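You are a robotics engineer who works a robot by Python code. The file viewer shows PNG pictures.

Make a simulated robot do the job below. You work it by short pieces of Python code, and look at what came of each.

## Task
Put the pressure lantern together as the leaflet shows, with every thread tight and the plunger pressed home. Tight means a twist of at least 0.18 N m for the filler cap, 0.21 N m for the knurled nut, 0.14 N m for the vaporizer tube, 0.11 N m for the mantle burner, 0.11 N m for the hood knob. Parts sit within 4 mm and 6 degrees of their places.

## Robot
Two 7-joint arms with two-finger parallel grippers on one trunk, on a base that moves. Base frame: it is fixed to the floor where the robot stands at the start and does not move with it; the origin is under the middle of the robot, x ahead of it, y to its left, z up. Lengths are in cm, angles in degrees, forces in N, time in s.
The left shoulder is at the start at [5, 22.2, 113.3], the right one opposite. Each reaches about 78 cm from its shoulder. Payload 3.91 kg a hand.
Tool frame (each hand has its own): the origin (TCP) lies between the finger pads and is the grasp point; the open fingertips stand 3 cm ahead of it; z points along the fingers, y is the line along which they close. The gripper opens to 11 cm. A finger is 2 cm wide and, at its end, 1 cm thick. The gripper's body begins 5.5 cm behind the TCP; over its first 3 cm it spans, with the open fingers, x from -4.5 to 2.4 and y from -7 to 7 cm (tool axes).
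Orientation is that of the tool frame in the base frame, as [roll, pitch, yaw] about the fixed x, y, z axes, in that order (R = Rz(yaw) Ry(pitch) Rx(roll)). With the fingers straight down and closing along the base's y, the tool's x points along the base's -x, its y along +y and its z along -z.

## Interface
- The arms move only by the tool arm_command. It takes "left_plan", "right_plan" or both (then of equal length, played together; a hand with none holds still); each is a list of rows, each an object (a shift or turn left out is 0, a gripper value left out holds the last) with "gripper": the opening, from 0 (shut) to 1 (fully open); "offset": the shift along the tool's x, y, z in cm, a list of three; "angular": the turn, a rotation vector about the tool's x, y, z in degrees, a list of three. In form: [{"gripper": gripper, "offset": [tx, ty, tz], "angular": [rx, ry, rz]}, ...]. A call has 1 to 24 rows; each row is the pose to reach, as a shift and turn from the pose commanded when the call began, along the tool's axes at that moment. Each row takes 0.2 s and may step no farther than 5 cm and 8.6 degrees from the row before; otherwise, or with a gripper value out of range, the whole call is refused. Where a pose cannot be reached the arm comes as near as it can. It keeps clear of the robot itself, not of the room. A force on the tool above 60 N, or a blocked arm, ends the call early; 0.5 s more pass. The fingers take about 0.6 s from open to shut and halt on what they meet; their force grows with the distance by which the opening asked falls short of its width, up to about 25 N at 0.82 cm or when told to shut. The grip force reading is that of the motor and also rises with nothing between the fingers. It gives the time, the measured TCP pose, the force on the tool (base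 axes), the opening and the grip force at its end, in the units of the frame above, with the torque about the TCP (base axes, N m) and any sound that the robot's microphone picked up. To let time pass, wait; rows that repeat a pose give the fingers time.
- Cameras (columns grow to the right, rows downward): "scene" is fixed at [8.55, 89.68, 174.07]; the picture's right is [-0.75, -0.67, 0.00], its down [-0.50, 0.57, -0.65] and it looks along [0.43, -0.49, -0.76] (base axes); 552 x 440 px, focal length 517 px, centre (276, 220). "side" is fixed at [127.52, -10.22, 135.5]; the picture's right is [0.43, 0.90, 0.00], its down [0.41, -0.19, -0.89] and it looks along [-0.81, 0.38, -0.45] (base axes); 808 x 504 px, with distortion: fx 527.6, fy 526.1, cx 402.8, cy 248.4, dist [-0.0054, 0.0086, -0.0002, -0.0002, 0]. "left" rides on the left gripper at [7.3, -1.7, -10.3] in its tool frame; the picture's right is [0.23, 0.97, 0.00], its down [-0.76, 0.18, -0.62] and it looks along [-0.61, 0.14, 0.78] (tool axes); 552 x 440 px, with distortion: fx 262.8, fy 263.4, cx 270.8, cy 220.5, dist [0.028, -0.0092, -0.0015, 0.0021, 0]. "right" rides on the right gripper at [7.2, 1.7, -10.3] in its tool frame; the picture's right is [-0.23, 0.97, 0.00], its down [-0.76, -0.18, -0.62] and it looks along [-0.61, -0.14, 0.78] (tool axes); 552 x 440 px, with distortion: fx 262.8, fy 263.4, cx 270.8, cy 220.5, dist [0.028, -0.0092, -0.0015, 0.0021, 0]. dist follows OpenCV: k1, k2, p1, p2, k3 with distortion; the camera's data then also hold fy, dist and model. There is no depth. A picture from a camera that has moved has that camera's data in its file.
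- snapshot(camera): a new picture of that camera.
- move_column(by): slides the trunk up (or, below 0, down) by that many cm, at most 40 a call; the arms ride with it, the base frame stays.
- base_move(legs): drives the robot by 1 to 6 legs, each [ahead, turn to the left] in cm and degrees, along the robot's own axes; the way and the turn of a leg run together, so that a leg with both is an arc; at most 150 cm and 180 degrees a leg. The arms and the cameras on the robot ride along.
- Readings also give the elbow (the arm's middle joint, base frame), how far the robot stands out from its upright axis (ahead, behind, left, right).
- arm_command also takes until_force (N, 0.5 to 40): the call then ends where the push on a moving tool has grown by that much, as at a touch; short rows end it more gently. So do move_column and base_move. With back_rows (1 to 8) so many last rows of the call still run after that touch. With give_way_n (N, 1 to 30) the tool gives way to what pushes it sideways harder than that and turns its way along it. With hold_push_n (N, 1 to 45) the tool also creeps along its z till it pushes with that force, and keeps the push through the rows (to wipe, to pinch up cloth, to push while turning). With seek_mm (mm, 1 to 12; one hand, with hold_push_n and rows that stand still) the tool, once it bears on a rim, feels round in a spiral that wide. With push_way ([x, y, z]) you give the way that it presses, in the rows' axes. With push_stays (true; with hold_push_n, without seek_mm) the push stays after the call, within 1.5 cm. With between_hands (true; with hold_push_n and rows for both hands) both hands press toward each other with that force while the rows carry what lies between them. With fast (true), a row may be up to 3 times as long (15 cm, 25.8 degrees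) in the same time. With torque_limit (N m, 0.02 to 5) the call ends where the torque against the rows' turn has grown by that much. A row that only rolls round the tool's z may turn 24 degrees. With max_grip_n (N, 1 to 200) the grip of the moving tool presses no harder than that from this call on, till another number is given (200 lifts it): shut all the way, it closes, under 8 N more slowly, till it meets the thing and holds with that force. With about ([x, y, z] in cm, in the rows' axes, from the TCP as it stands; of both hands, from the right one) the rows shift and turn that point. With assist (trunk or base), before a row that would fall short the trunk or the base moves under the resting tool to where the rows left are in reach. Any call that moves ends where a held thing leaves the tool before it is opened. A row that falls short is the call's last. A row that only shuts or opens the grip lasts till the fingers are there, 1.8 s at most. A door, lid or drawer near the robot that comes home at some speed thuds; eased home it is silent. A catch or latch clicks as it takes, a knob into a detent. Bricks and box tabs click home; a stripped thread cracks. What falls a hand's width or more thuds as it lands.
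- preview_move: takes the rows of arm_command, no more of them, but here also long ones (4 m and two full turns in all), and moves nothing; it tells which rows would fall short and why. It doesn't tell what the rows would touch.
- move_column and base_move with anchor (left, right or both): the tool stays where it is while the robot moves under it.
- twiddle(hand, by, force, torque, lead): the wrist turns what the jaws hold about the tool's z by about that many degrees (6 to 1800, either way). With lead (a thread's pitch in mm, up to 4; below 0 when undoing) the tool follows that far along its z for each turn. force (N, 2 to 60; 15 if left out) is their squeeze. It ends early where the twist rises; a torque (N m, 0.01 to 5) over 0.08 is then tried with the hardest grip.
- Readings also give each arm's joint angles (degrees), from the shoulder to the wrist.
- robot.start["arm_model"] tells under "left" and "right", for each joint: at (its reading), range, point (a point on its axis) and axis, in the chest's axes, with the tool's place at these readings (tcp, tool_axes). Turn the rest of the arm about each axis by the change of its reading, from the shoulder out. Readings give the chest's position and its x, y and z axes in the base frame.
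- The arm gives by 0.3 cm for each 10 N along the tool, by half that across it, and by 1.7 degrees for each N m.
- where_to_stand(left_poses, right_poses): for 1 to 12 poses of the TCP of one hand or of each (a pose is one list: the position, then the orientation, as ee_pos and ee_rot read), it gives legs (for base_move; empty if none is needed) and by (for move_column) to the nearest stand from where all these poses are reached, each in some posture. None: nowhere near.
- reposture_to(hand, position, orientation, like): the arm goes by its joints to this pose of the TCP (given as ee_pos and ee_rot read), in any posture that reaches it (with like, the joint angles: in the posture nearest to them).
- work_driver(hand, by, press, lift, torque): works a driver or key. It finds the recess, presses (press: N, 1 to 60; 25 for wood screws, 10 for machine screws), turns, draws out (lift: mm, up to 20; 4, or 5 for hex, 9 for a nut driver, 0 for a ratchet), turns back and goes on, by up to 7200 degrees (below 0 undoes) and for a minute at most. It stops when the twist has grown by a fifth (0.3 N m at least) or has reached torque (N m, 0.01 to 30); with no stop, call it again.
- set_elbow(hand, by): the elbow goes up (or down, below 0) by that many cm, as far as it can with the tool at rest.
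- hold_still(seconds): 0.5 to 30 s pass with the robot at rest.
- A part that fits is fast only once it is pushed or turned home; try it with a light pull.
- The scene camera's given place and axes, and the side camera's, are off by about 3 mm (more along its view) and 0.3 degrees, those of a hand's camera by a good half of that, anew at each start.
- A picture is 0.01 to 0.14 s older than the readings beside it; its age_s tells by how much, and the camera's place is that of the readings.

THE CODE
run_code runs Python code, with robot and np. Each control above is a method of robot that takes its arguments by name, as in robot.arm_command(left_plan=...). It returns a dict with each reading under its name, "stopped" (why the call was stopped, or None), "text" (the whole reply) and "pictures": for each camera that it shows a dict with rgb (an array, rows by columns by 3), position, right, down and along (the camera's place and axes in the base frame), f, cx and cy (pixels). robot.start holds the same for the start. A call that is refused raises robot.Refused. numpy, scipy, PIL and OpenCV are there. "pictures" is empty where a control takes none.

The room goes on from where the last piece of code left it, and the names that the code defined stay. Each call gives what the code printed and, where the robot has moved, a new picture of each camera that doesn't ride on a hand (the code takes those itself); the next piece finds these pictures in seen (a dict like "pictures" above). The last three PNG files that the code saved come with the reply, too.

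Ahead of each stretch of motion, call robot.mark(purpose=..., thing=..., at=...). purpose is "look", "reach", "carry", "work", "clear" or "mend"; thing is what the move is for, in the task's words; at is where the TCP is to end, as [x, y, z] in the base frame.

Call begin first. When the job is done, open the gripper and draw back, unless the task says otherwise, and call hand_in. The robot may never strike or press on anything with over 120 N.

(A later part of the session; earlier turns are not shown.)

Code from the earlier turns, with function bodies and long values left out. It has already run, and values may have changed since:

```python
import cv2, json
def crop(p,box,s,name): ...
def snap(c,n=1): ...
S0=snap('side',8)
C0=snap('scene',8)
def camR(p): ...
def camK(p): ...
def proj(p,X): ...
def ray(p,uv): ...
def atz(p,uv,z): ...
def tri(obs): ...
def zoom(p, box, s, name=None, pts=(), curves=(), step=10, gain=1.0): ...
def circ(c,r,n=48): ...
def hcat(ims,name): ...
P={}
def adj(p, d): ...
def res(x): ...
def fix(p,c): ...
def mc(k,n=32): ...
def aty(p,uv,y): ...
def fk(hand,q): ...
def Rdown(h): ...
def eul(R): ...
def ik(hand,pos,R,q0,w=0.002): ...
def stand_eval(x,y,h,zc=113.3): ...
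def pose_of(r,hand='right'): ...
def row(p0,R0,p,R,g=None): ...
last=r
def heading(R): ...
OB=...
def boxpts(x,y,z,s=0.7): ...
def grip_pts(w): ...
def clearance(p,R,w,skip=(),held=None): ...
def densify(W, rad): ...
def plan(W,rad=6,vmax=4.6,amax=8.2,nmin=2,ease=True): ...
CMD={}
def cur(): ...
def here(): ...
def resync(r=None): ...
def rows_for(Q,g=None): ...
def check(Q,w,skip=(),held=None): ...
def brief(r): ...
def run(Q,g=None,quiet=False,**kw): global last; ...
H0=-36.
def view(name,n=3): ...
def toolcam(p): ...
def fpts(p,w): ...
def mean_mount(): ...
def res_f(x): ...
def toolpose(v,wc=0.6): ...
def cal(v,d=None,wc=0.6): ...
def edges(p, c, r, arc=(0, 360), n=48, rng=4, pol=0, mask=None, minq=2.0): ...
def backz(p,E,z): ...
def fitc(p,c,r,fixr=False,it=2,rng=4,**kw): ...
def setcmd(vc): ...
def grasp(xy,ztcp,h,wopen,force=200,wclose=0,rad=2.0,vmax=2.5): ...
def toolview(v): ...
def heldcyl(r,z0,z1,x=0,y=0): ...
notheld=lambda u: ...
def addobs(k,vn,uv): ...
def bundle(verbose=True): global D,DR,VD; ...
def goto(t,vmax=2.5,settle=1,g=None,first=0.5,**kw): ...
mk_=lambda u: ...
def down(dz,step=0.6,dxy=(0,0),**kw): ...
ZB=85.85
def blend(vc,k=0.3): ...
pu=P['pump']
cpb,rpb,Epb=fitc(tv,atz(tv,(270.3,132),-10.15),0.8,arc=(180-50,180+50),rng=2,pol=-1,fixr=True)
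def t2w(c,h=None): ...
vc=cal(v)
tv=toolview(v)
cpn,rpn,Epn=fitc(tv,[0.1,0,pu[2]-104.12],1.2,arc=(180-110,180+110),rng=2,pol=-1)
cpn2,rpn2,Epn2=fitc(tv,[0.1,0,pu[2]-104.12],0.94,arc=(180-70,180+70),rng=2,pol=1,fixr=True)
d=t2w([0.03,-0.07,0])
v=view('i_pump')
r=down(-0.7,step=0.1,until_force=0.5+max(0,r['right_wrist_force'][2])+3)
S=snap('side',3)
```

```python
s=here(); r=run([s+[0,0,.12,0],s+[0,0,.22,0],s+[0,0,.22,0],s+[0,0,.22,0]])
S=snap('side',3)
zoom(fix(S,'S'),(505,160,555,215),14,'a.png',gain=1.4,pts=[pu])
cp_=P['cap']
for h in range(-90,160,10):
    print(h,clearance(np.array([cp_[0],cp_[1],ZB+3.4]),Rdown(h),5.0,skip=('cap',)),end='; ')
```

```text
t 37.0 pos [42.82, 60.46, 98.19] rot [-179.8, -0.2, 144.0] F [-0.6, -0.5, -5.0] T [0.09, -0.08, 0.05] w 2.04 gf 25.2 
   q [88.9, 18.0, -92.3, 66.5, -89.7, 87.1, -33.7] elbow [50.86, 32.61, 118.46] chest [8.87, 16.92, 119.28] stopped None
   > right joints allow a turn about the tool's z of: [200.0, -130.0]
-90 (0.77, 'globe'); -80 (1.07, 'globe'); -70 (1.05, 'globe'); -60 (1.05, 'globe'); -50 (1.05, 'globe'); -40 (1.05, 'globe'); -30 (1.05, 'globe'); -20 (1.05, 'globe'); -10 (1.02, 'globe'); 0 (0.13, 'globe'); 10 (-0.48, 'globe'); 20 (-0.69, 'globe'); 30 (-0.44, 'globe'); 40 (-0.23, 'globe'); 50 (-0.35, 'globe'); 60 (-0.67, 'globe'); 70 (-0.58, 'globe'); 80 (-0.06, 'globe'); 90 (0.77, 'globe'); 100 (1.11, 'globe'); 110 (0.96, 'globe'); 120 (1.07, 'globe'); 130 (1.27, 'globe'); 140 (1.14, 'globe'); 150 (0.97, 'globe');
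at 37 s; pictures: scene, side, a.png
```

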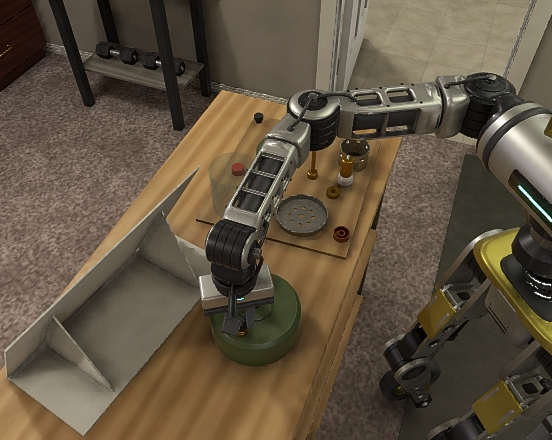

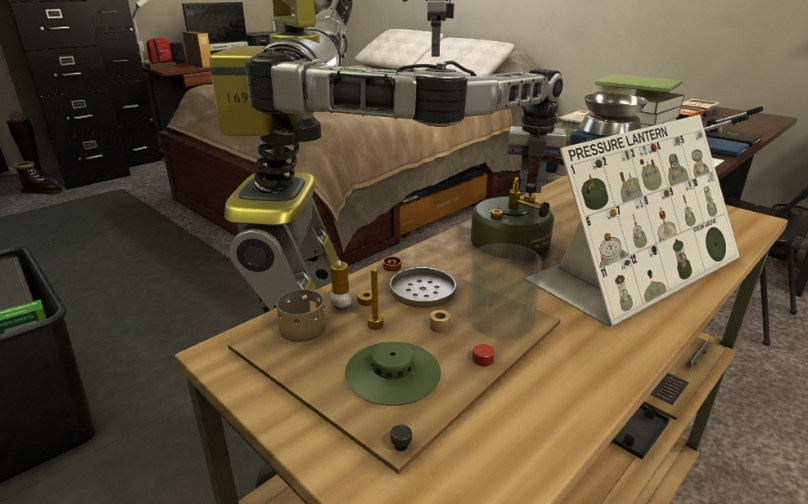

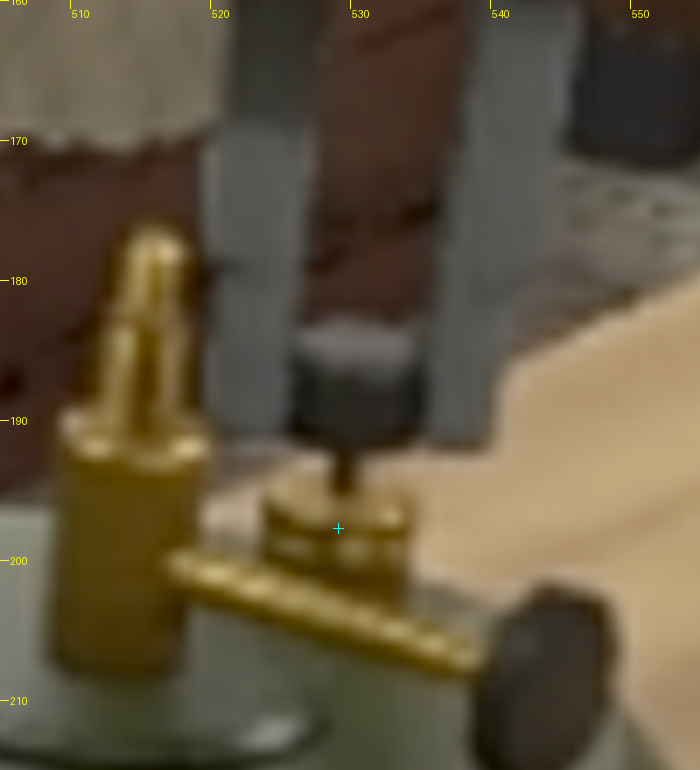

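```python
OB['plungerin']=(*P['pump'][:2],1.15,96.5); OB['globe']=(*P['globe'][:2],5.3,97.35)
s=here(); s[2]-=0.22; CMD['p'][2]=s[2]+0.22
cp_=P['cap']
Q=plan([s,[s[0],s[1],106,H0],[52,40,106.5,H0],[66,27,105.5,H0],[cp_[0],cp_[1],104,H0],[cp_[0],cp_[1],95,H0]],rad=[4,8,6,5]); Q=np.vstack([Q,Q[-1]])
c_,pv=check(Q,4.8,skip=('pump','plungerin'))
if c_>1 and pv.startswith('every'):
    robot.mark(purpose='clear',thing='pump plunger',at=[s[0],s[1],105])
    r=run([s,s],g=[2.04,4.2],quiet=True)
    robot.mark(purpose='reach',thing='filler cap',at=[cp_[0],cp_[1],89.6])
    r=run(Q,g=4.8)
    v=view('h_cap'); vc=cal(v); print(vc['tp'],eul(vc['tR']),CMD['p'])
    zoom(vc,(0,0,552,300),3,'b.png',gain=1.3,step=50,curves=mc('globe')+mc('cap'),pts=[P['hood'],P['knob']])
    S=snap('side',3); zoom(fix(S,'S'),(420,170,580,380),5,'a.png',gain=1.3)
```

```text
rows 17 min clearance (2.68, 'post') at [ 42.81   60.5   100.371 -36.   ] | every row is in reach
t 41.3 pos [77.1, 26.86, 94.85] rot [-179.6, 0.1, 144.0] F [0.1, -0.7, 0.2] T [0.02, 0.04, 0.02] w 4.74 gf 0.0 
   q [84.0, 78.2, -93.0, 73.8, -88.8, 81.4, -86.8] elbow [60.0, 4.04, 118.41] chest [8.86, 16.9, 119.29] stopped None
   > right joints allow a turn about the tool's z of: [250.0, -80.0]
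[77.057 26.872 94.939] [-179.76     0.125  143.998] [76.896 26.934 95.   ]
at 41 s; pictures: scene, side, b.png, a.png
```

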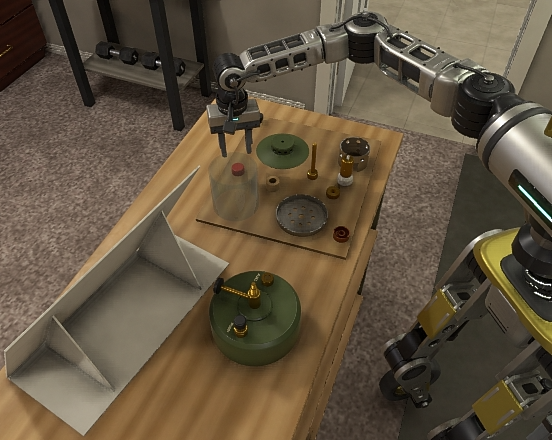

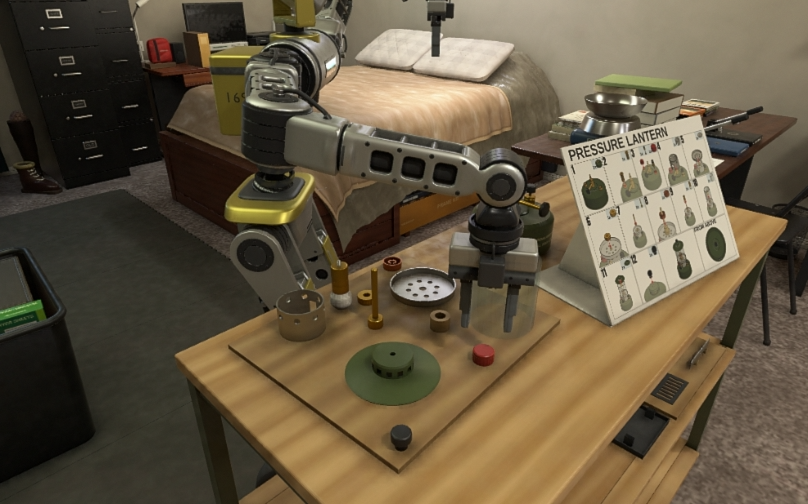

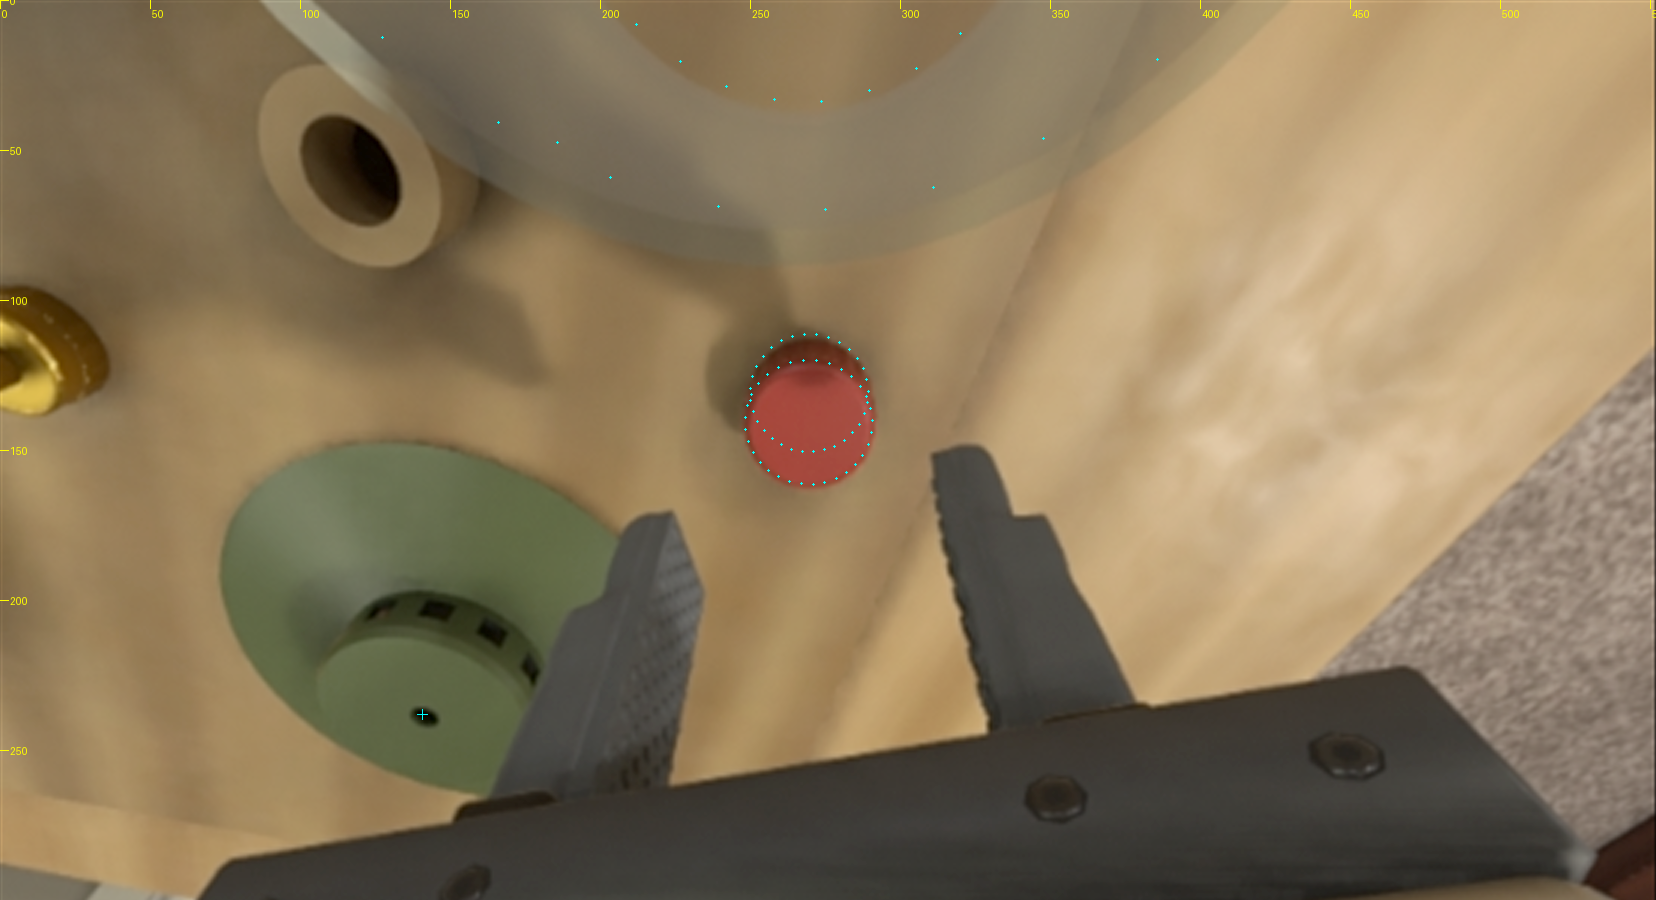

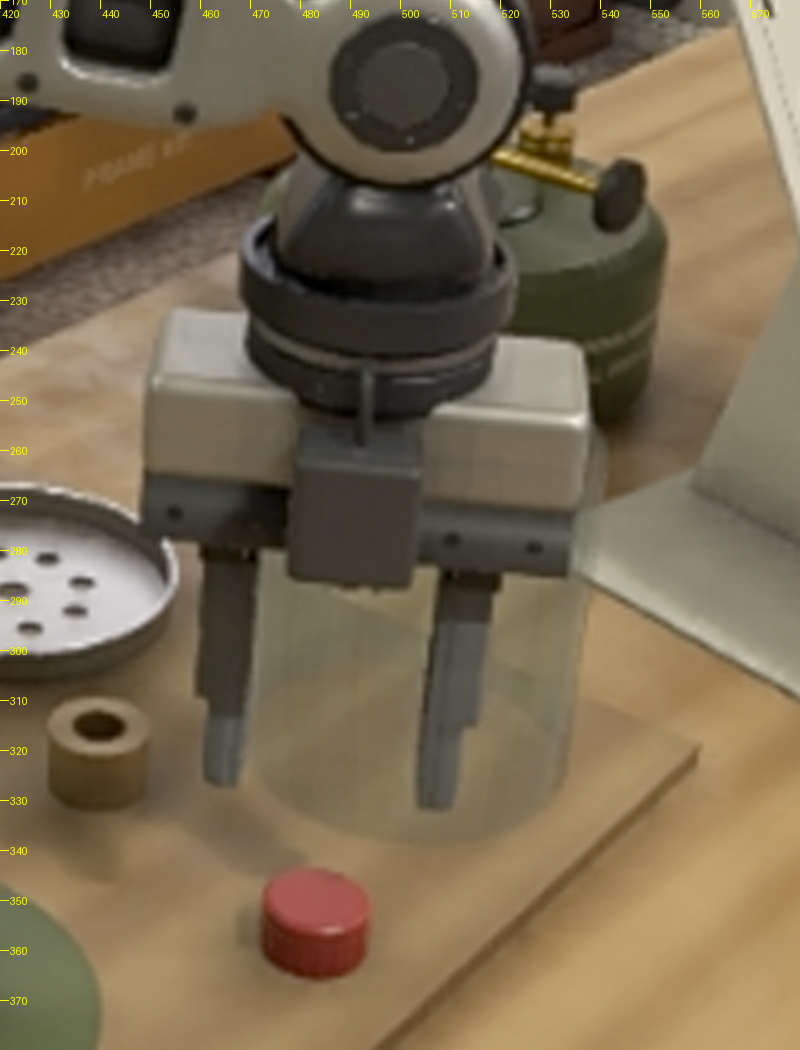

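```python
tv=toolview(v); zt=94.95
cc_,rc_,Ec_=fitc(tv,[-0.1,0,87.45-zt],1.52,arc=(-100,100),rng=3)
cc2,rc2,Ec2=fitc(tv,[cc_[0],cc_[1],ZB-zt],1.52,arc=(110,250),rng=3,fixr=True)
print('cap world',vc['tp']+vc['tR']@Rdown(0).T@cc_)
cg,rg,Eg=fitc(vc,[*P['globe'][:2],97.35],5.3,arc=(-90,-10),rng=14,fixr=True)
blend(vc,0.4); tgt=(vc['tp']+vc['tR']@Rdown(0).T@cc_)
r=goto([tgt[0],tgt[1],89.6,H0],vmax=2.0,g=4.8,until_force=6)
v=view('p_cap'); vc=cal(v); tv=toolview(v); print(vc['tp'],eul(vc['tR']),CMD['p'])
cc_,rc_,Ec_=fitc(tv,[0,0,87.45-89.6],1.52,arc=(-100,100),rng=3)
cc2,rc2,Ec2=fitc(tv,[cc_[0],cc_[1],ZB-89.6],1.52,arc=(110,250),rng=3,fixr=True)
zoom(tv,(220,120,340,240),7,'a.png',gain=1.3,pts=list(Ec_)+list(Ec2))
```

```text
centre [-0.164 -0.009 -7.5  ] r 1.562 n 48 med 0.009
centre [-0.185  0.01  -9.1  ] r 1.520 n 48 med 0.007
cap world [76.914 26.927 87.439]
centre [69.644 35.078 97.35 ] r 5.300 n 48 med 0.004
t 44.0 pos [76.78, 26.97, 89.67] rot [-179.7, 0.1, 144.0] F [0.9, -0.7, 0.7] T [-0.03, 0.05, 0.0] w 4.74 gf 0.1 
   q [77.3, 75.9, -94.8, 71.1, -87.4, 73.0, -87.3] elbow [60.13, 5.08, 117.21] chest [8.85, 16.9, 119.29] stopped None
   > right joints allow a turn about the tool's z of: [260.0, -80.0]
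[76.894 26.947 89.706] [-179.763    0.17   143.98 ] [76.914 26.927 89.6  ]
centre [-0.097  0.004 -2.15 ] r 1.543 n 48 med 0.007
centre [-0.1    0.004 -3.75 ] r 1.520 n 48 med 0.007
at 44 s; pictures: scene, side, a.png
```

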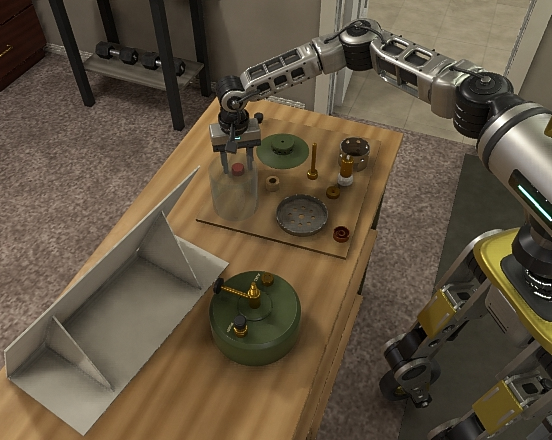

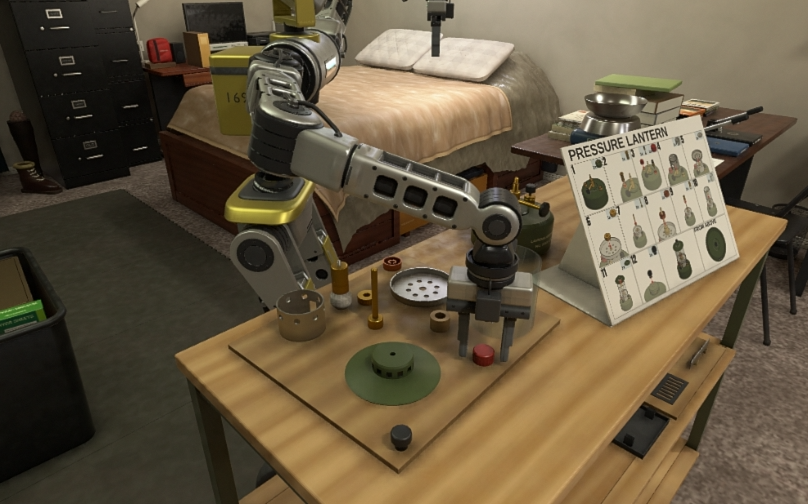

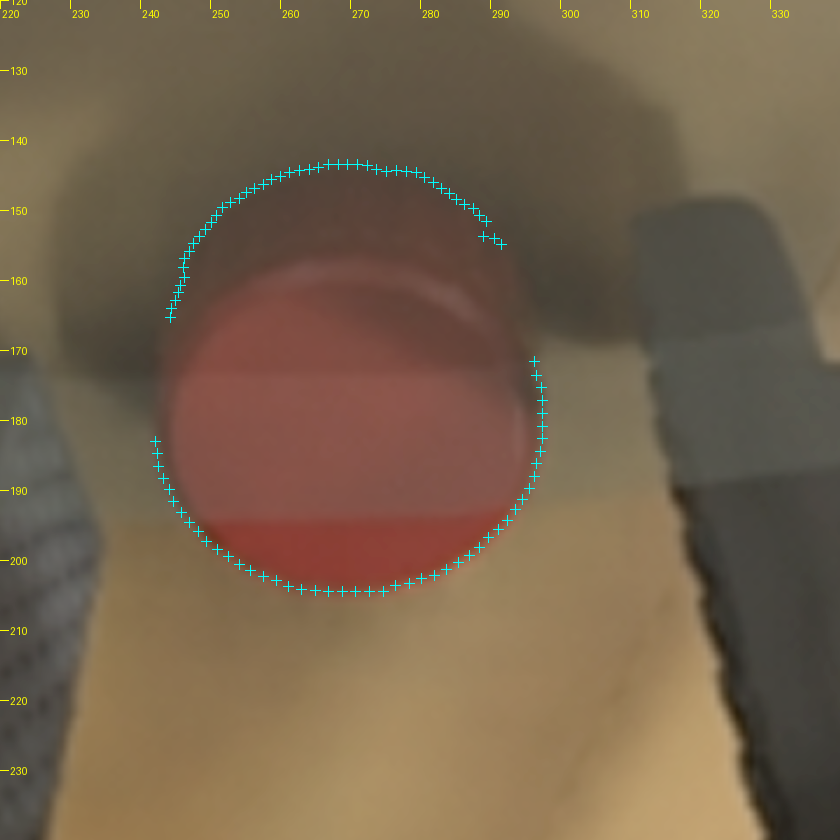

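```python
s=here(); s[:3]+=t2w([-0.05,0,0])
r=run([s,s,s],g=[4.0,0,0],max_grip_n=200)
v=view('g_cap'); vc=cal(v); tv=toolview(v); blend(vc,0.3)
cc_,rc_,Ec_=fitc(tv,[0,0,-2.25],1.555,arc=(-60,60),rng=3,fixr=True)
OB.pop('cap',None); fu=P['fuel']; s=here()
Q=plan([s,[s[0],s[1],105,H0],[64,26,106,H0],[52,38,106.5,H0],[fu[0],fu[1],106.5,H0],[fu[0],fu[1],101.3,H0]],rad=[5,6,8,3.5]); Q=np.vstack([Q,Q[-1]])
c_,pv=check(Q,3.0,held=heldcyl(1.55,2.2,3.9))
if c_>1 and pv.startswith('every') and 2.7<r['right_gripper_width']<3.2:
    robot.mark(purpose='carry',thing='filler cap',at=[fu[0],fu[1],96.4])
    r=run(Q)
    v=view('h_cap2'); vc=cal(v); tv=toolview(v); print(vc['tp'],eul(vc['tR']),CMD['p'])
    zoom(vc,(200,30,380,230),6,'a.png',gain=1.3,curves=[circ(fu+[0,0,.15],1.15,24),circ(P['shoulder'],1.06,24),circ(P['tip'],0.3,12)])
```

```text
t 45.2 pos [76.78, 26.96, 89.66] rot [-179.7, 0.1, 144.0] F [0.0, 0.6, -0.1] T [0.0, 0.0, -0.04] w 2.99 gf 25.2 
   q [77.3, 76.0, -94.8, 71.1, -87.4, 73.0, -87.3] elbow [60.13, 5.08, 117.21] chest [8.86, 16.9, 119.29] stopped None
   > right joints allow a turn about the tool's z of: [260.0, -80.0]
centre [-0.037 -0.013 -2.25 ] r 1.555 n 48 med 0.008
rows 16 min clearance (2.89, 'post') at [ 46.649  49.39  102.846 -36.   ] | every row is in reach
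t 48.7 pos [46.85, 49.37, 101.47] rot [-179.7, 0.0, 144.0] F [0.2, -0.7, -0.3] T [0.05, -0.01, -0.02] w 2.99 gf 25.0 
   q [91.6, 41.6, -89.7, 96.7, -88.5, 91.3, -27.0] elbow [58.15, 22.87, 119.91] chest [8.97, 16.74, 119.18] stopped None
   > right joints allow a turn about the tool's z of: [200.0, -140.0]
[ 46.872  49.27  101.461] [-179.844    0.08   144.005] [ 46.649  49.39  101.3  ]
at 49 s; pictures: scene, side, a.png
```

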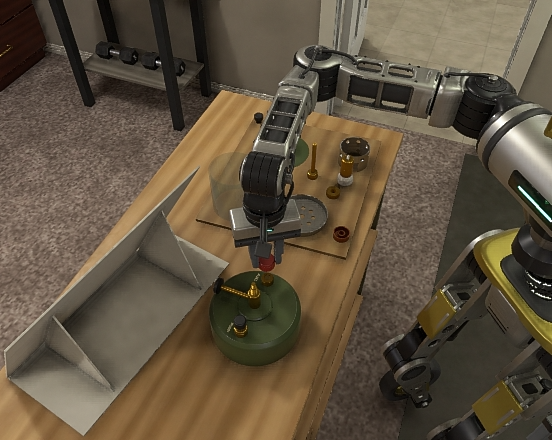

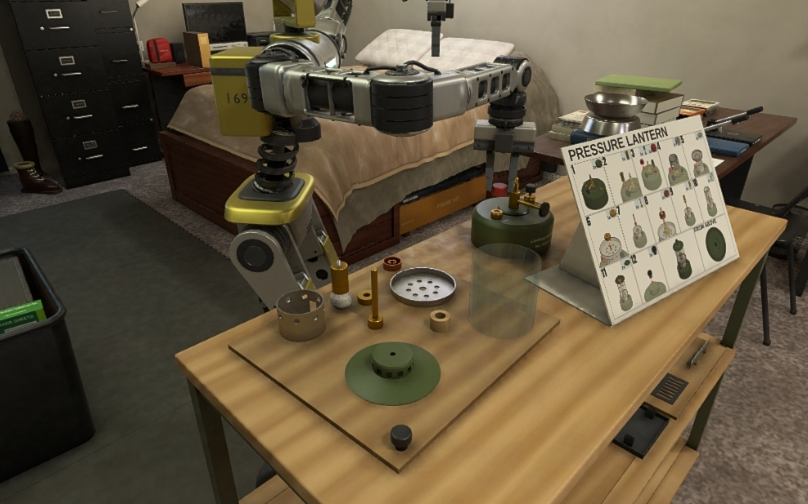

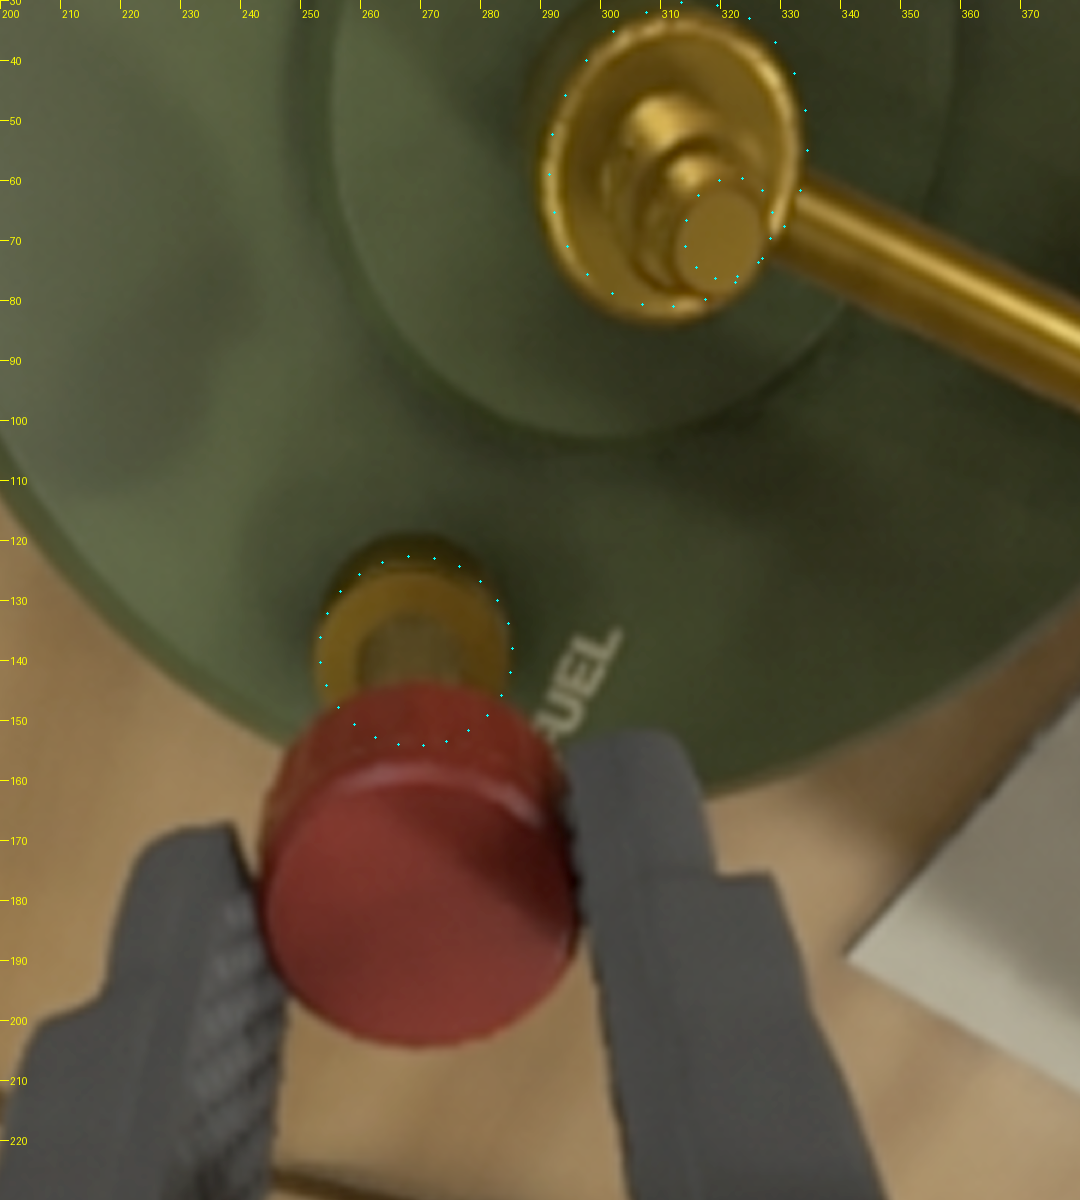

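```python
def wv(v,z=None):
    # camera with world axes, tool at its read place
    c=cal(v)
    if z is not None: dz=z-c['tp'][2]; c['position']=c['position']+[0,0,dz]; c['tp']=c['tp']+[0,0,dz]
    return c
def by_post(v,z=None,arc=None,rng=4):
    c=wv(v,z); a=np.degrees(np.arctan2(*(c['position'][:2]-P['shoulder'][:2])[::-1]))
    cs,_,E=fitc(c,P['shoulder'],1.065,fixr=True,arc=arc or (a+60,a+300),rng=rng,pol=-1)
    return c['tp']-(cs-P['shoulder']),E
te,E=by_post(v,101.42); c=wv(v,101.42)
cfl,rfl,Efl=fitc(c,fu+[.1,-.1,.17],1.15,arc=(144-95,144+95),rng=3,pol=-1)
print('tool by post',te,'flange rel tool',cfl-c['tp'],'flange in model',te+cfl-c['tp'])
CMD['p']+=0.6*(te-CMD['p'])
tg=fu[:2]-t2w([-0.035,-0.01,0])[:2]
r=goto([tg[0],tg[1],97.9,H0],vmax=1.5)
v=view('h_cap3'); te,E=by_post(v); print('tool by post',te,'want',tg,'read',cal(v)['tp'])
zoom(cal(v),(200,20,380,230),5,'a.png',gain=1.3,pts=list(E))
```

```text
centre [44.836 54.756 96.597] r 1.065 n 48 med 0.019
centre [46.739 49.253 93.656] r 1.200 n 48 med 0.026
tool by post [ 46.88   49.375 101.42 ] flange rel tool [-0.132 -0.017 -7.764] flange in model [46.748 49.358 93.656]
t 50.1 pos [46.6, 49.26, 98.0] rot [-179.7, 0.1, 144.0] F [0.3, 0.2, -0.5] T [-0.01, 0.0, 0.0] w 2.99 gf 25.6 
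   q [88.4, 41.3, -92.3, 97.1, -91.5, 86.9, -26.4] elbow [57.92, 23.0, 118.74] chest [8.9, 16.76, 119.46] stopped None
   > right joints allow a turn about the tool's z of: [200.0, -140.0]
centre [44.901 54.783 96.597] r 1.065 n 40 med 0.028
tool by post [46.522 49.32  97.956] want [46.683 49.378] read [46.58  49.242 97.956]
at 50 s; pictures: scene, side, a.png
```

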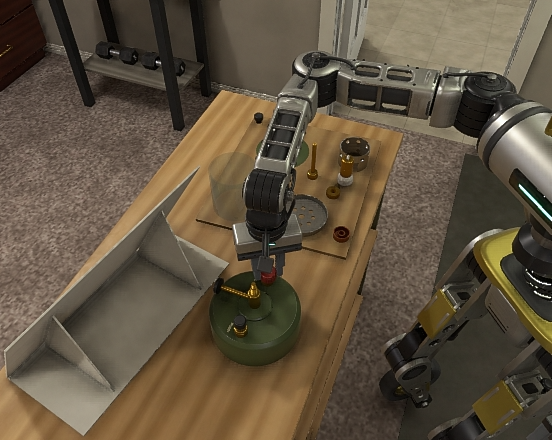

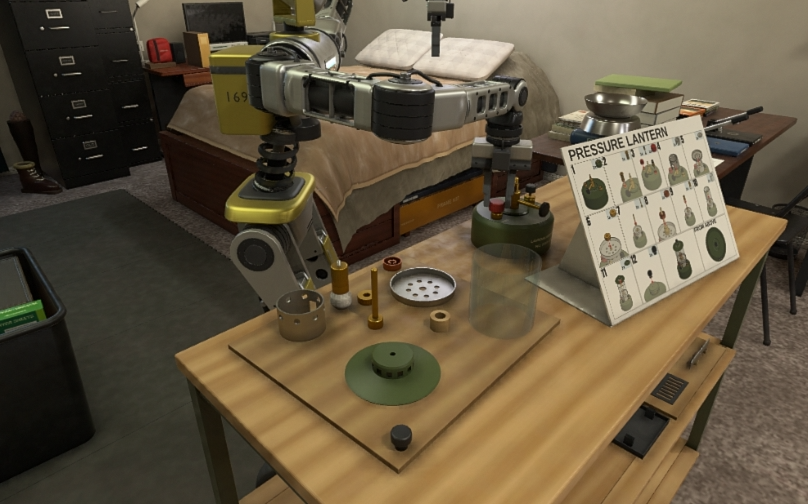

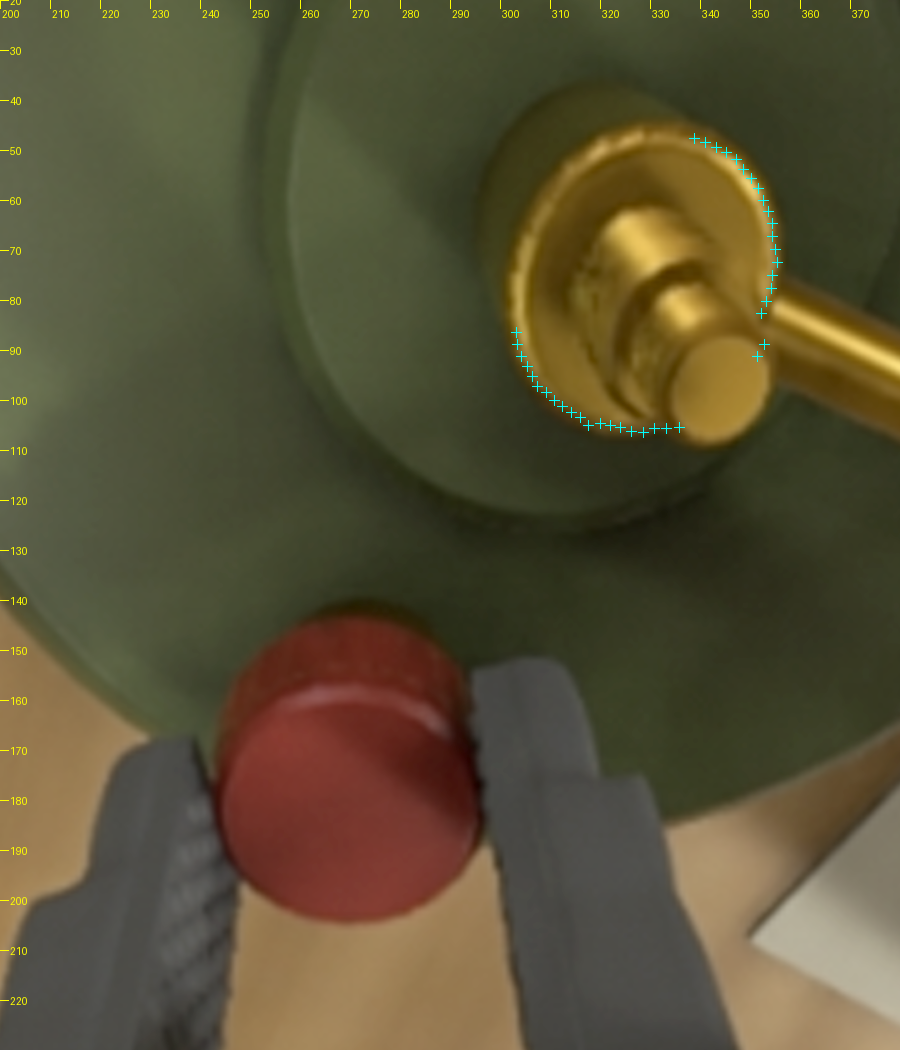

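```python
s=here(); s[:2]+=[0.15,0.07]
r=run([s+[0,0,-0.1,0],s+[0,0,-0.15,0]],quiet=True)
r=down(2.0,step=0.25,until_force=4)
v=view('i_cap'); te,E=by_post(v,rng=6); print('tool by post',te,'want',tg,'read',cal(v)['tp'])
S=snap('side',3)
hcat([zoom(cal(v),(220,40,380,230),5,gain=1.3,pts=list(E)),zoom(fix(S,'S'),(475,175,525,230),14,gain=1.3,pts=[fu])],'a.png')
```

```text
t 52.4 pos [46.63, 49.33, 96.9] rot [-179.7, 0.1, 144.0] F [0.5, 0.5, -0.7] T [0.04, -0.01, -0.04] w 2.99 gf 25.2 
   q [87.2, 41.3, -92.8, 96.7, -92.5, 85.8, -26.7] elbow [57.97, 22.87, 118.16] chest [8.89, 16.76, 119.45] stopped stopped in row 6 (right hand): the force on the tool changed by as much as was asked; the commanded pose now lies on the row's line, as far along as the tool got
   > right joints allow a turn about the tool's z of: [200.0, -140.0]
   > stopped in row 6 (right hand): the force on the tool changed by as much as was asked; the commanded pose now lies on the row's line, as far along as the tool got
centre [44.869 54.82  96.597] r 1.065 n 38 med 0.014
tool by post [46.66  49.353 96.969] want [46.683 49.378] read [46.686 49.313 96.969]
at 52 s; pictures: scene, side, a.png
```

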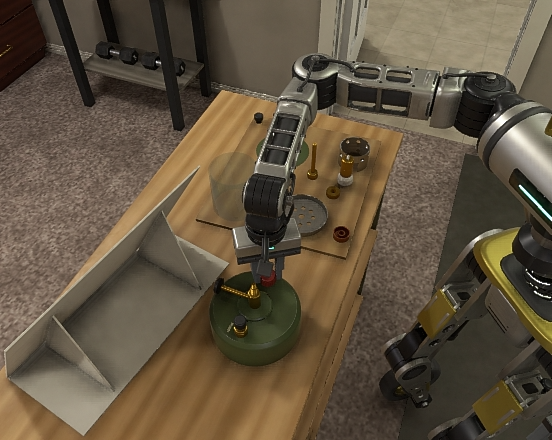

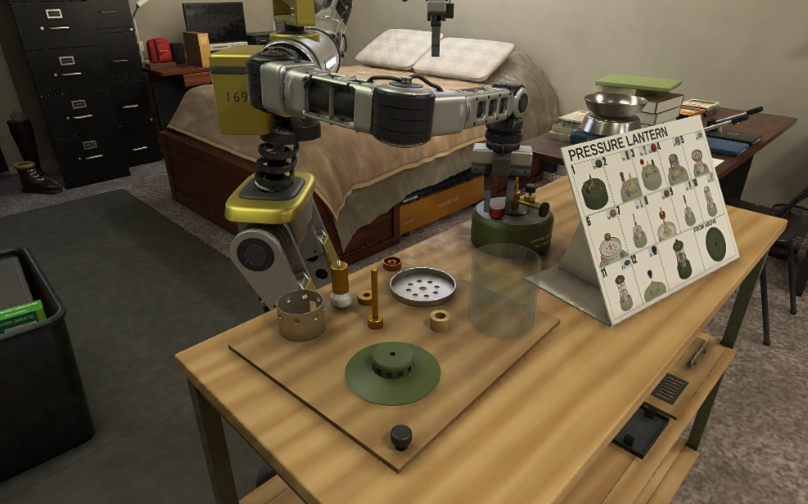

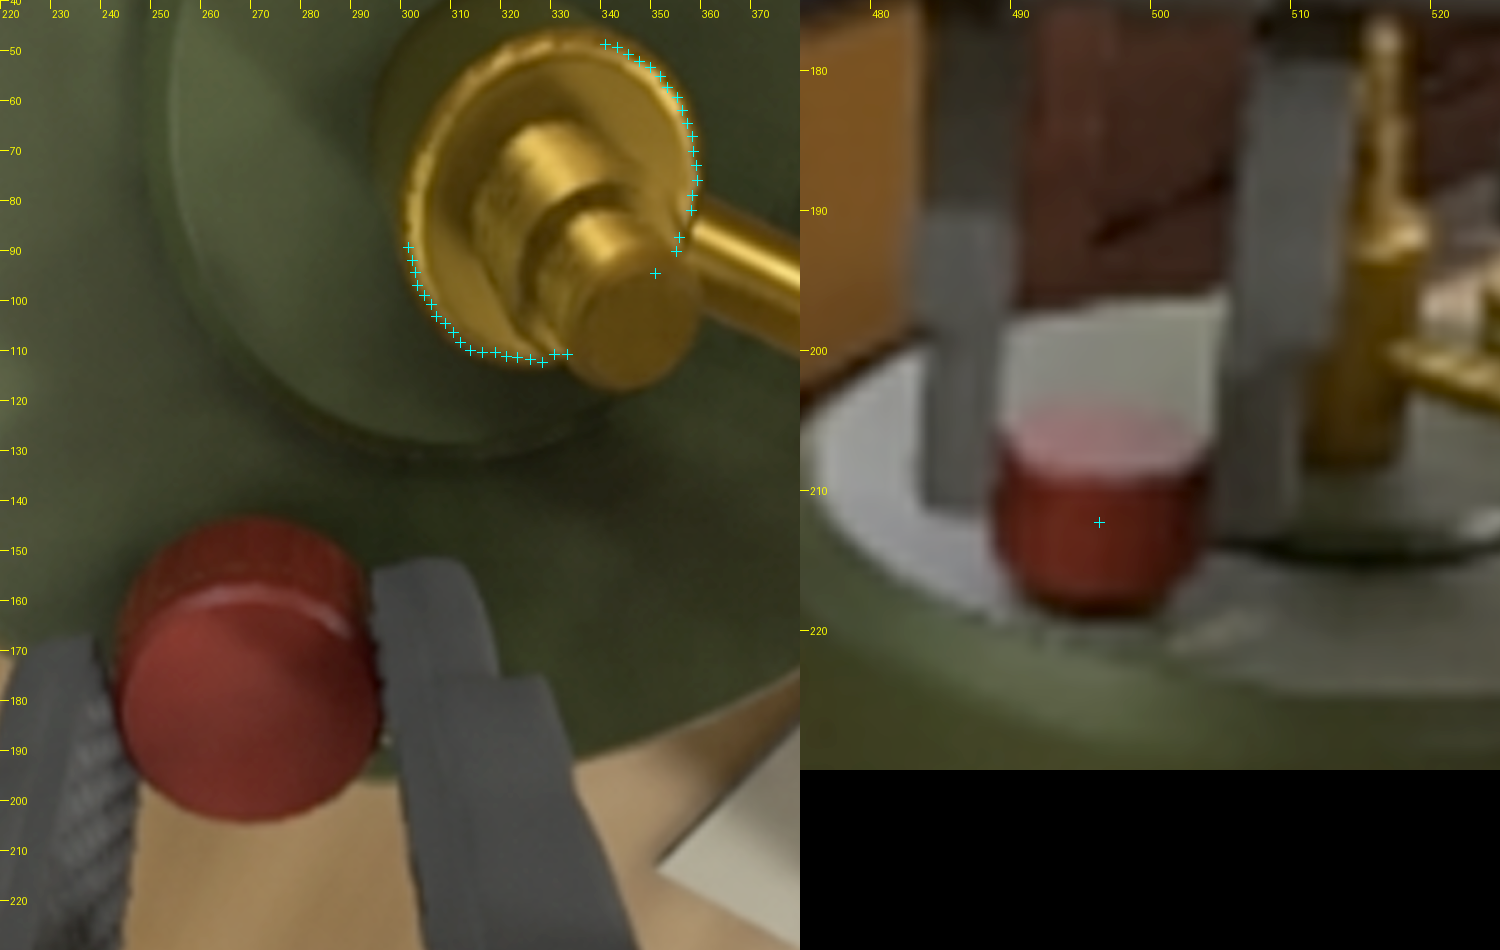

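```python
def turn(deg,step=16,g=None,**kw):
    global last
    N=int(np.ceil(abs(deg)/step)); h0=CMD['h']; q0=last['right_joint angles'][6]
    rows=[{'angular':[0,0,deg*(i+1)/N]} for i in range(N)]
    if g is not None:
        for x in rows: x['gripper']=g/11.
    r=robot.arm_command(right_plan=rows,**kw); last=r
    CMD['h']=h0-(r['right_joint angles'][6]-q0); resync(r); brief(r); print('   turned',round(h0-CMD['h'],1)); return r
robot.mark(purpose='work',thing='filler cap',at=[46.68,49.38,96.3])
r=turn(185,step=16,hold_push_n=4,torque_limit=0.1)
S=snap('side',3); C=snap('scene',3); v=view('t_cap1')
hcat([zoom(cal(v),(200,60,360,240),4,gain=1.3),zoom(fix(S,'S'),(470,175,560,255),9,gain=1.3,pts=[fu,P['valve'],P['tip']])],'a.png')
```

```text
t 55.2 pos [46.67, 49.22, 96.88] rot [-179.9, 0.1, -41.0] F [-0.7, 1.1, 3.9] T [0.04, 0.05, 0.04] w 2.99 gf 24.6 
   q [81.7, 41.3, -85.6, 96.9, -96.4, 89.5, 158.1] elbow [58.02, 22.98, 116.24] chest [8.86, 16.76, 119.46] stopped None
   > right joints allow a turn about the tool's z of: [10.0, -330.0]
   turned 185.0
at 55 s; pictures: scene, side, a.png
```

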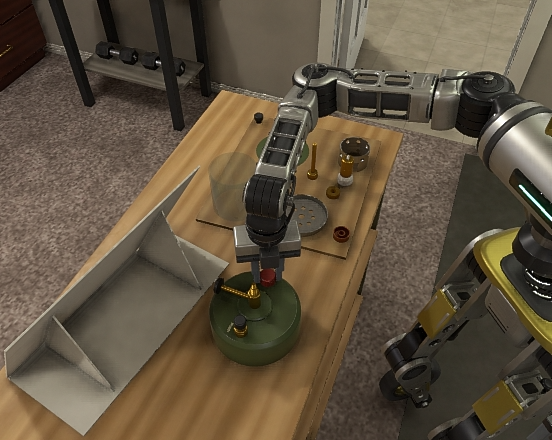

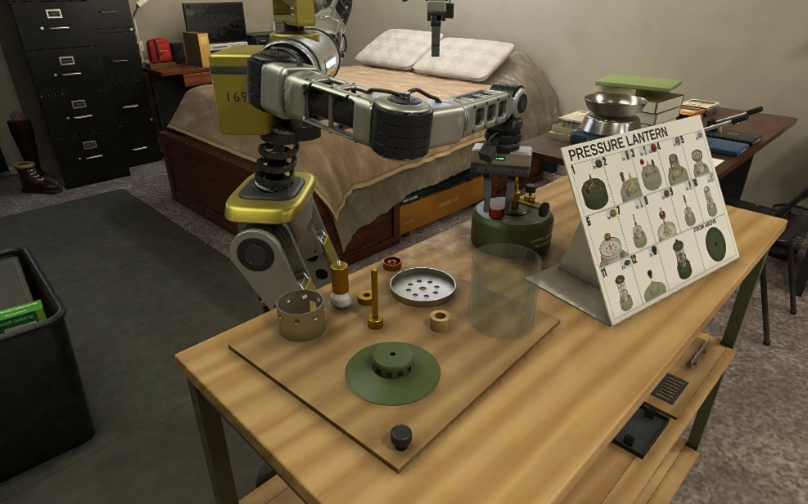

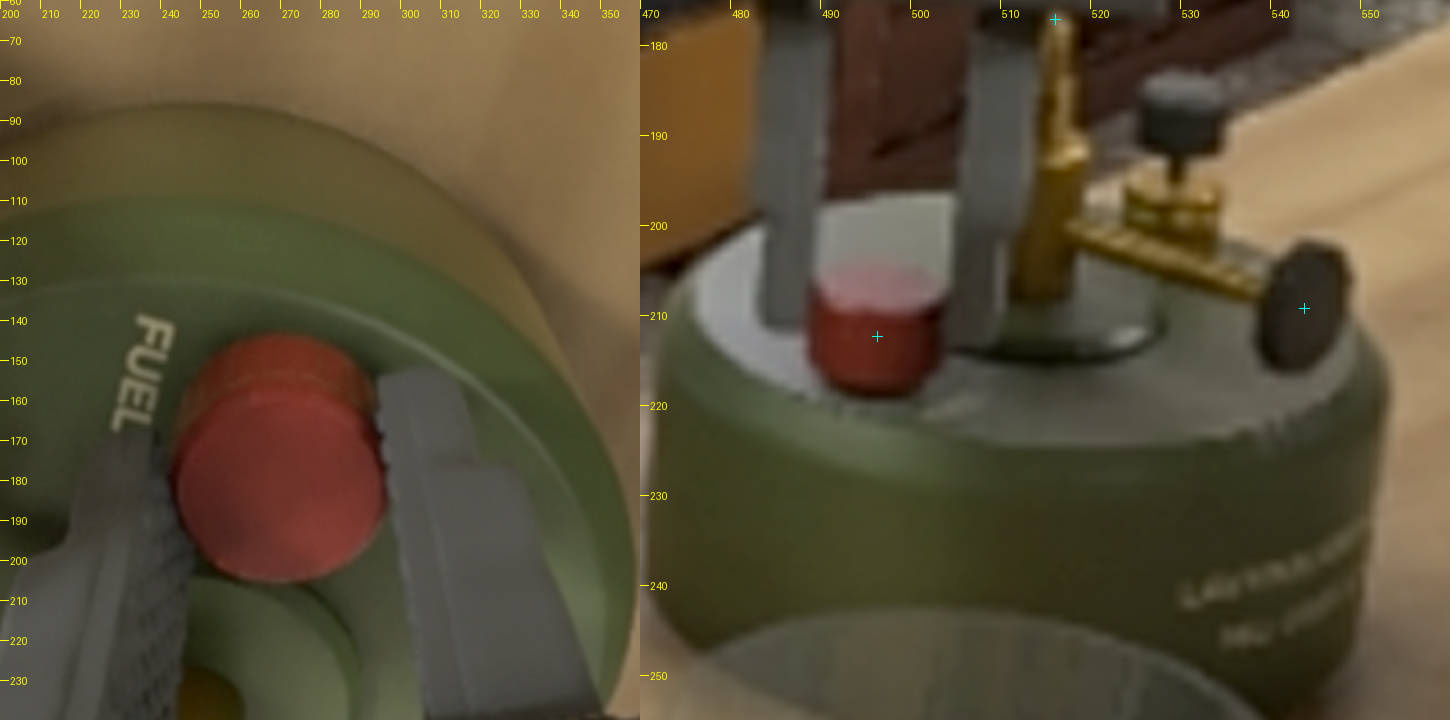

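```python
def twid(by,torque,lead,force=15):
    global last
    q0=last['right_joint angles'][6]; h0=CMD['h']
    r=robot.twiddle(hand='right',by=by,force=force,torque=torque,lead=lead); last=r
    CMD['h']=h0-(r['right_joint angles'][6]-q0); resync(r); brief(r); return r
Sprev=S
r=twid(720,0.25,2.0)
S=snap('side',3); C=snap('scene',3); v=view('t_cap2')
hcat([zoom(cal(v),(200,60,360,240),4,gain=1.3),zoom(fix(S,'S'),(470,175,560,255),9,gain=1.3,pts=[fu,P['valve'],P['tip']])],'a.png')
```

```text
t 108.2 pos [46.59, 49.21, 96.44] rot [-179.2, 0.0, 138.8] F [-0.3, 0.5, 0.9] T [0.0, 0.04, 0.03] w 4.74 gf 0.1 
   q [74.6, 40.4, -76.5, 96.4, -100.6, 94.8, -22.8] elbow [57.28, 22.84, 113.58] chest [8.89, 16.76, 119.46] stopped None
   > fingers rolled: 720.0
   > strokes: 6
at 108 s; pictures: scene, side, a.png
```

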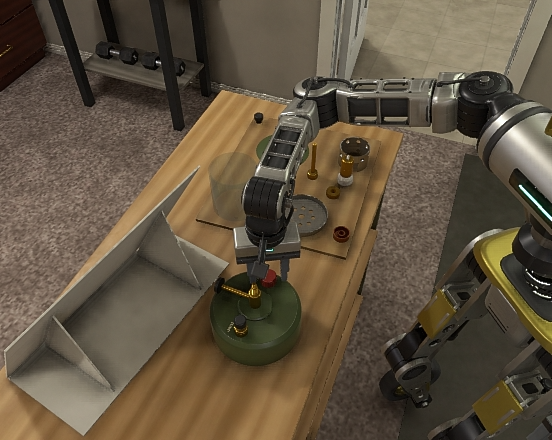

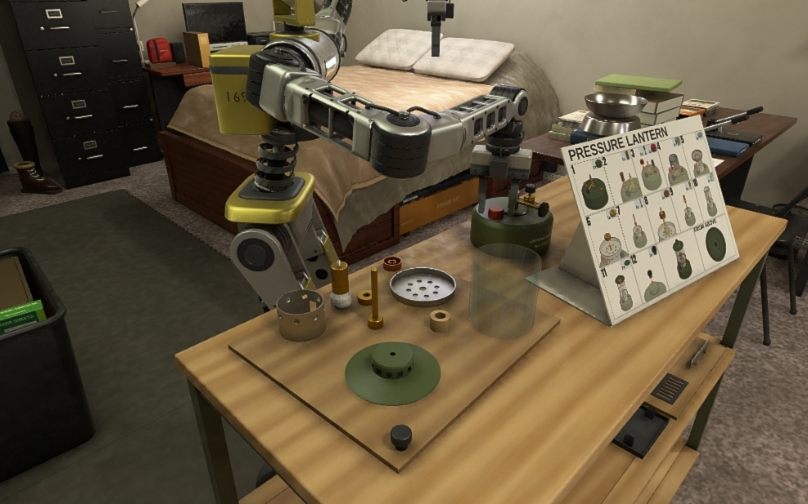

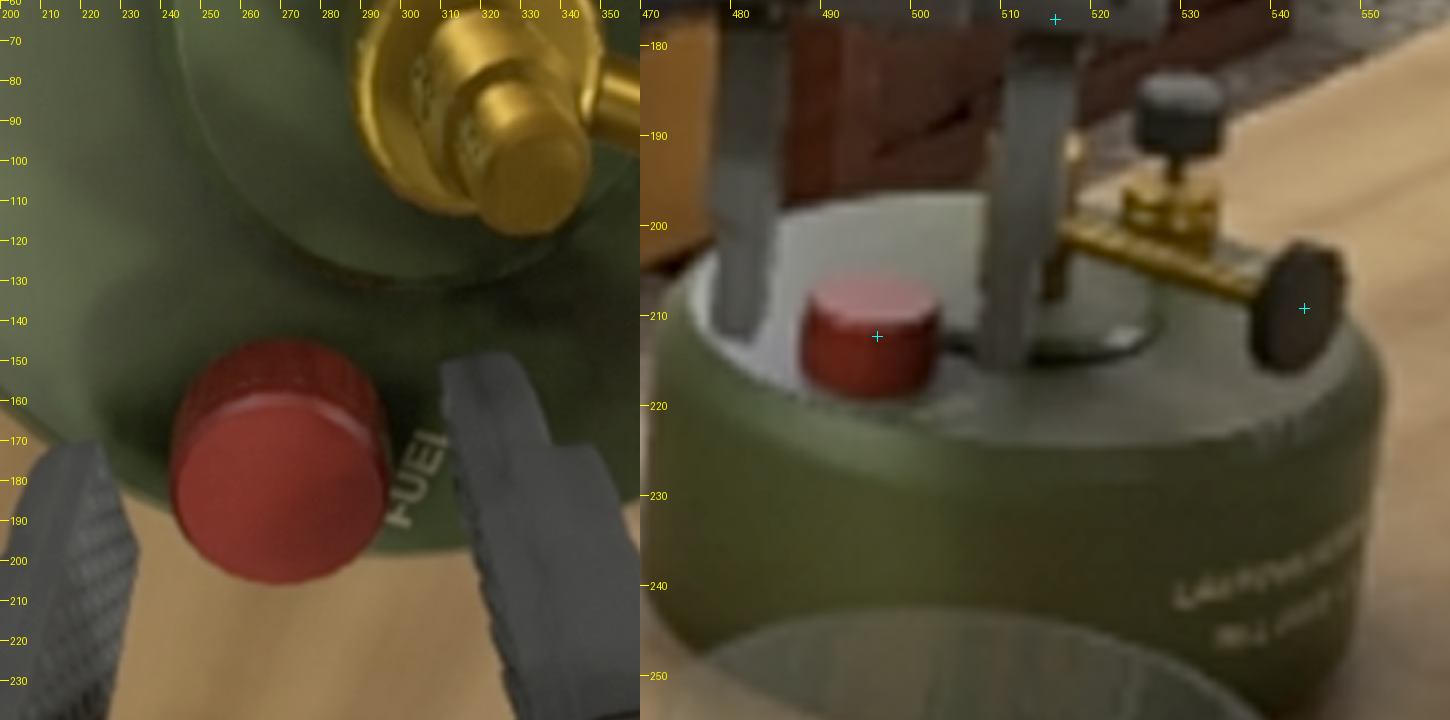

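```python
tv=toolview(v)
for z in (-2.0,-2.1,-2.2):
    cc_,rc_,Ec_=fitc(tv,[0,0,z],1.555,arc=(-100,100),rng=3)
print(cal(v)['tp'],eul(cal(v)['tR']),CMD)
def shift(a,b,box):
    x0,y0,x1,y1=box; A=cv2.cvtColor(a['rgb'],cv2.COLOR_RGB2GRAY).astype(np.float32); B=cv2.cvtColor(b['rgb'],cv2.COLOR_RGB2GRAY).astype(np.float32)
    M=np.float32([[1,0,x0],[0,1,y0]])
    cc,M=cv2.findTransformECC(A[y0:y1,x0:x1],B,M,cv2.MOTION_TRANSLATION,(3,100,1e-5),None,1)
    return np.round(M[:,2]-[x0,y0],2),round(cc,3)
print('valve S',shift(S0,S,(536,198,553,219)),'text S',shift(S0,S,(527,232,550,250)),'cap S',shift(Sprev,S,(488,203,503,211)))
print('valve C',shift(C0,C,(209,274,228,296)),'pumptext C',shift(C0,C,(222,319,234,335)),'rim C',shift(C0,C,(235,352,280,370)))
```

```text
centre [-0.089  0.018 -2.   ] r 1.536 n 48 med 0.009
centre [-0.032  0.003 -2.1  ] r 1.547 n 48 med 0.010
centre [ 0.028 -0.011 -2.2  ] r 1.558 n 48 med 0.011
[46.645 49.151 96.458] [-179.239    0.057  138.802] {'p': array([46.59, 49.21, 96.44]), 'R': array([[-0.752,  0.659, -0.009],
       [ 0.659,  0.752, -0.011],
       [ 0.   , -0.014, -1.   ]]), 'h': np.float64(-41.19999999999999)}
valve S (array([-0.93,  0.01]), 0.985) text S (array([-0.74, -0.06]), 0.967) cap S (array([0.23, 1.55]), 0.837)
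valve C (array([ 0.83, -0.55]), 0.938) pumptext C (array([ 0.32, -0.43]), 0.815) rim C (array([ 0.82, -0.26]), 0.974)
at 108 s; pictures: none, as the robot has not moved
```

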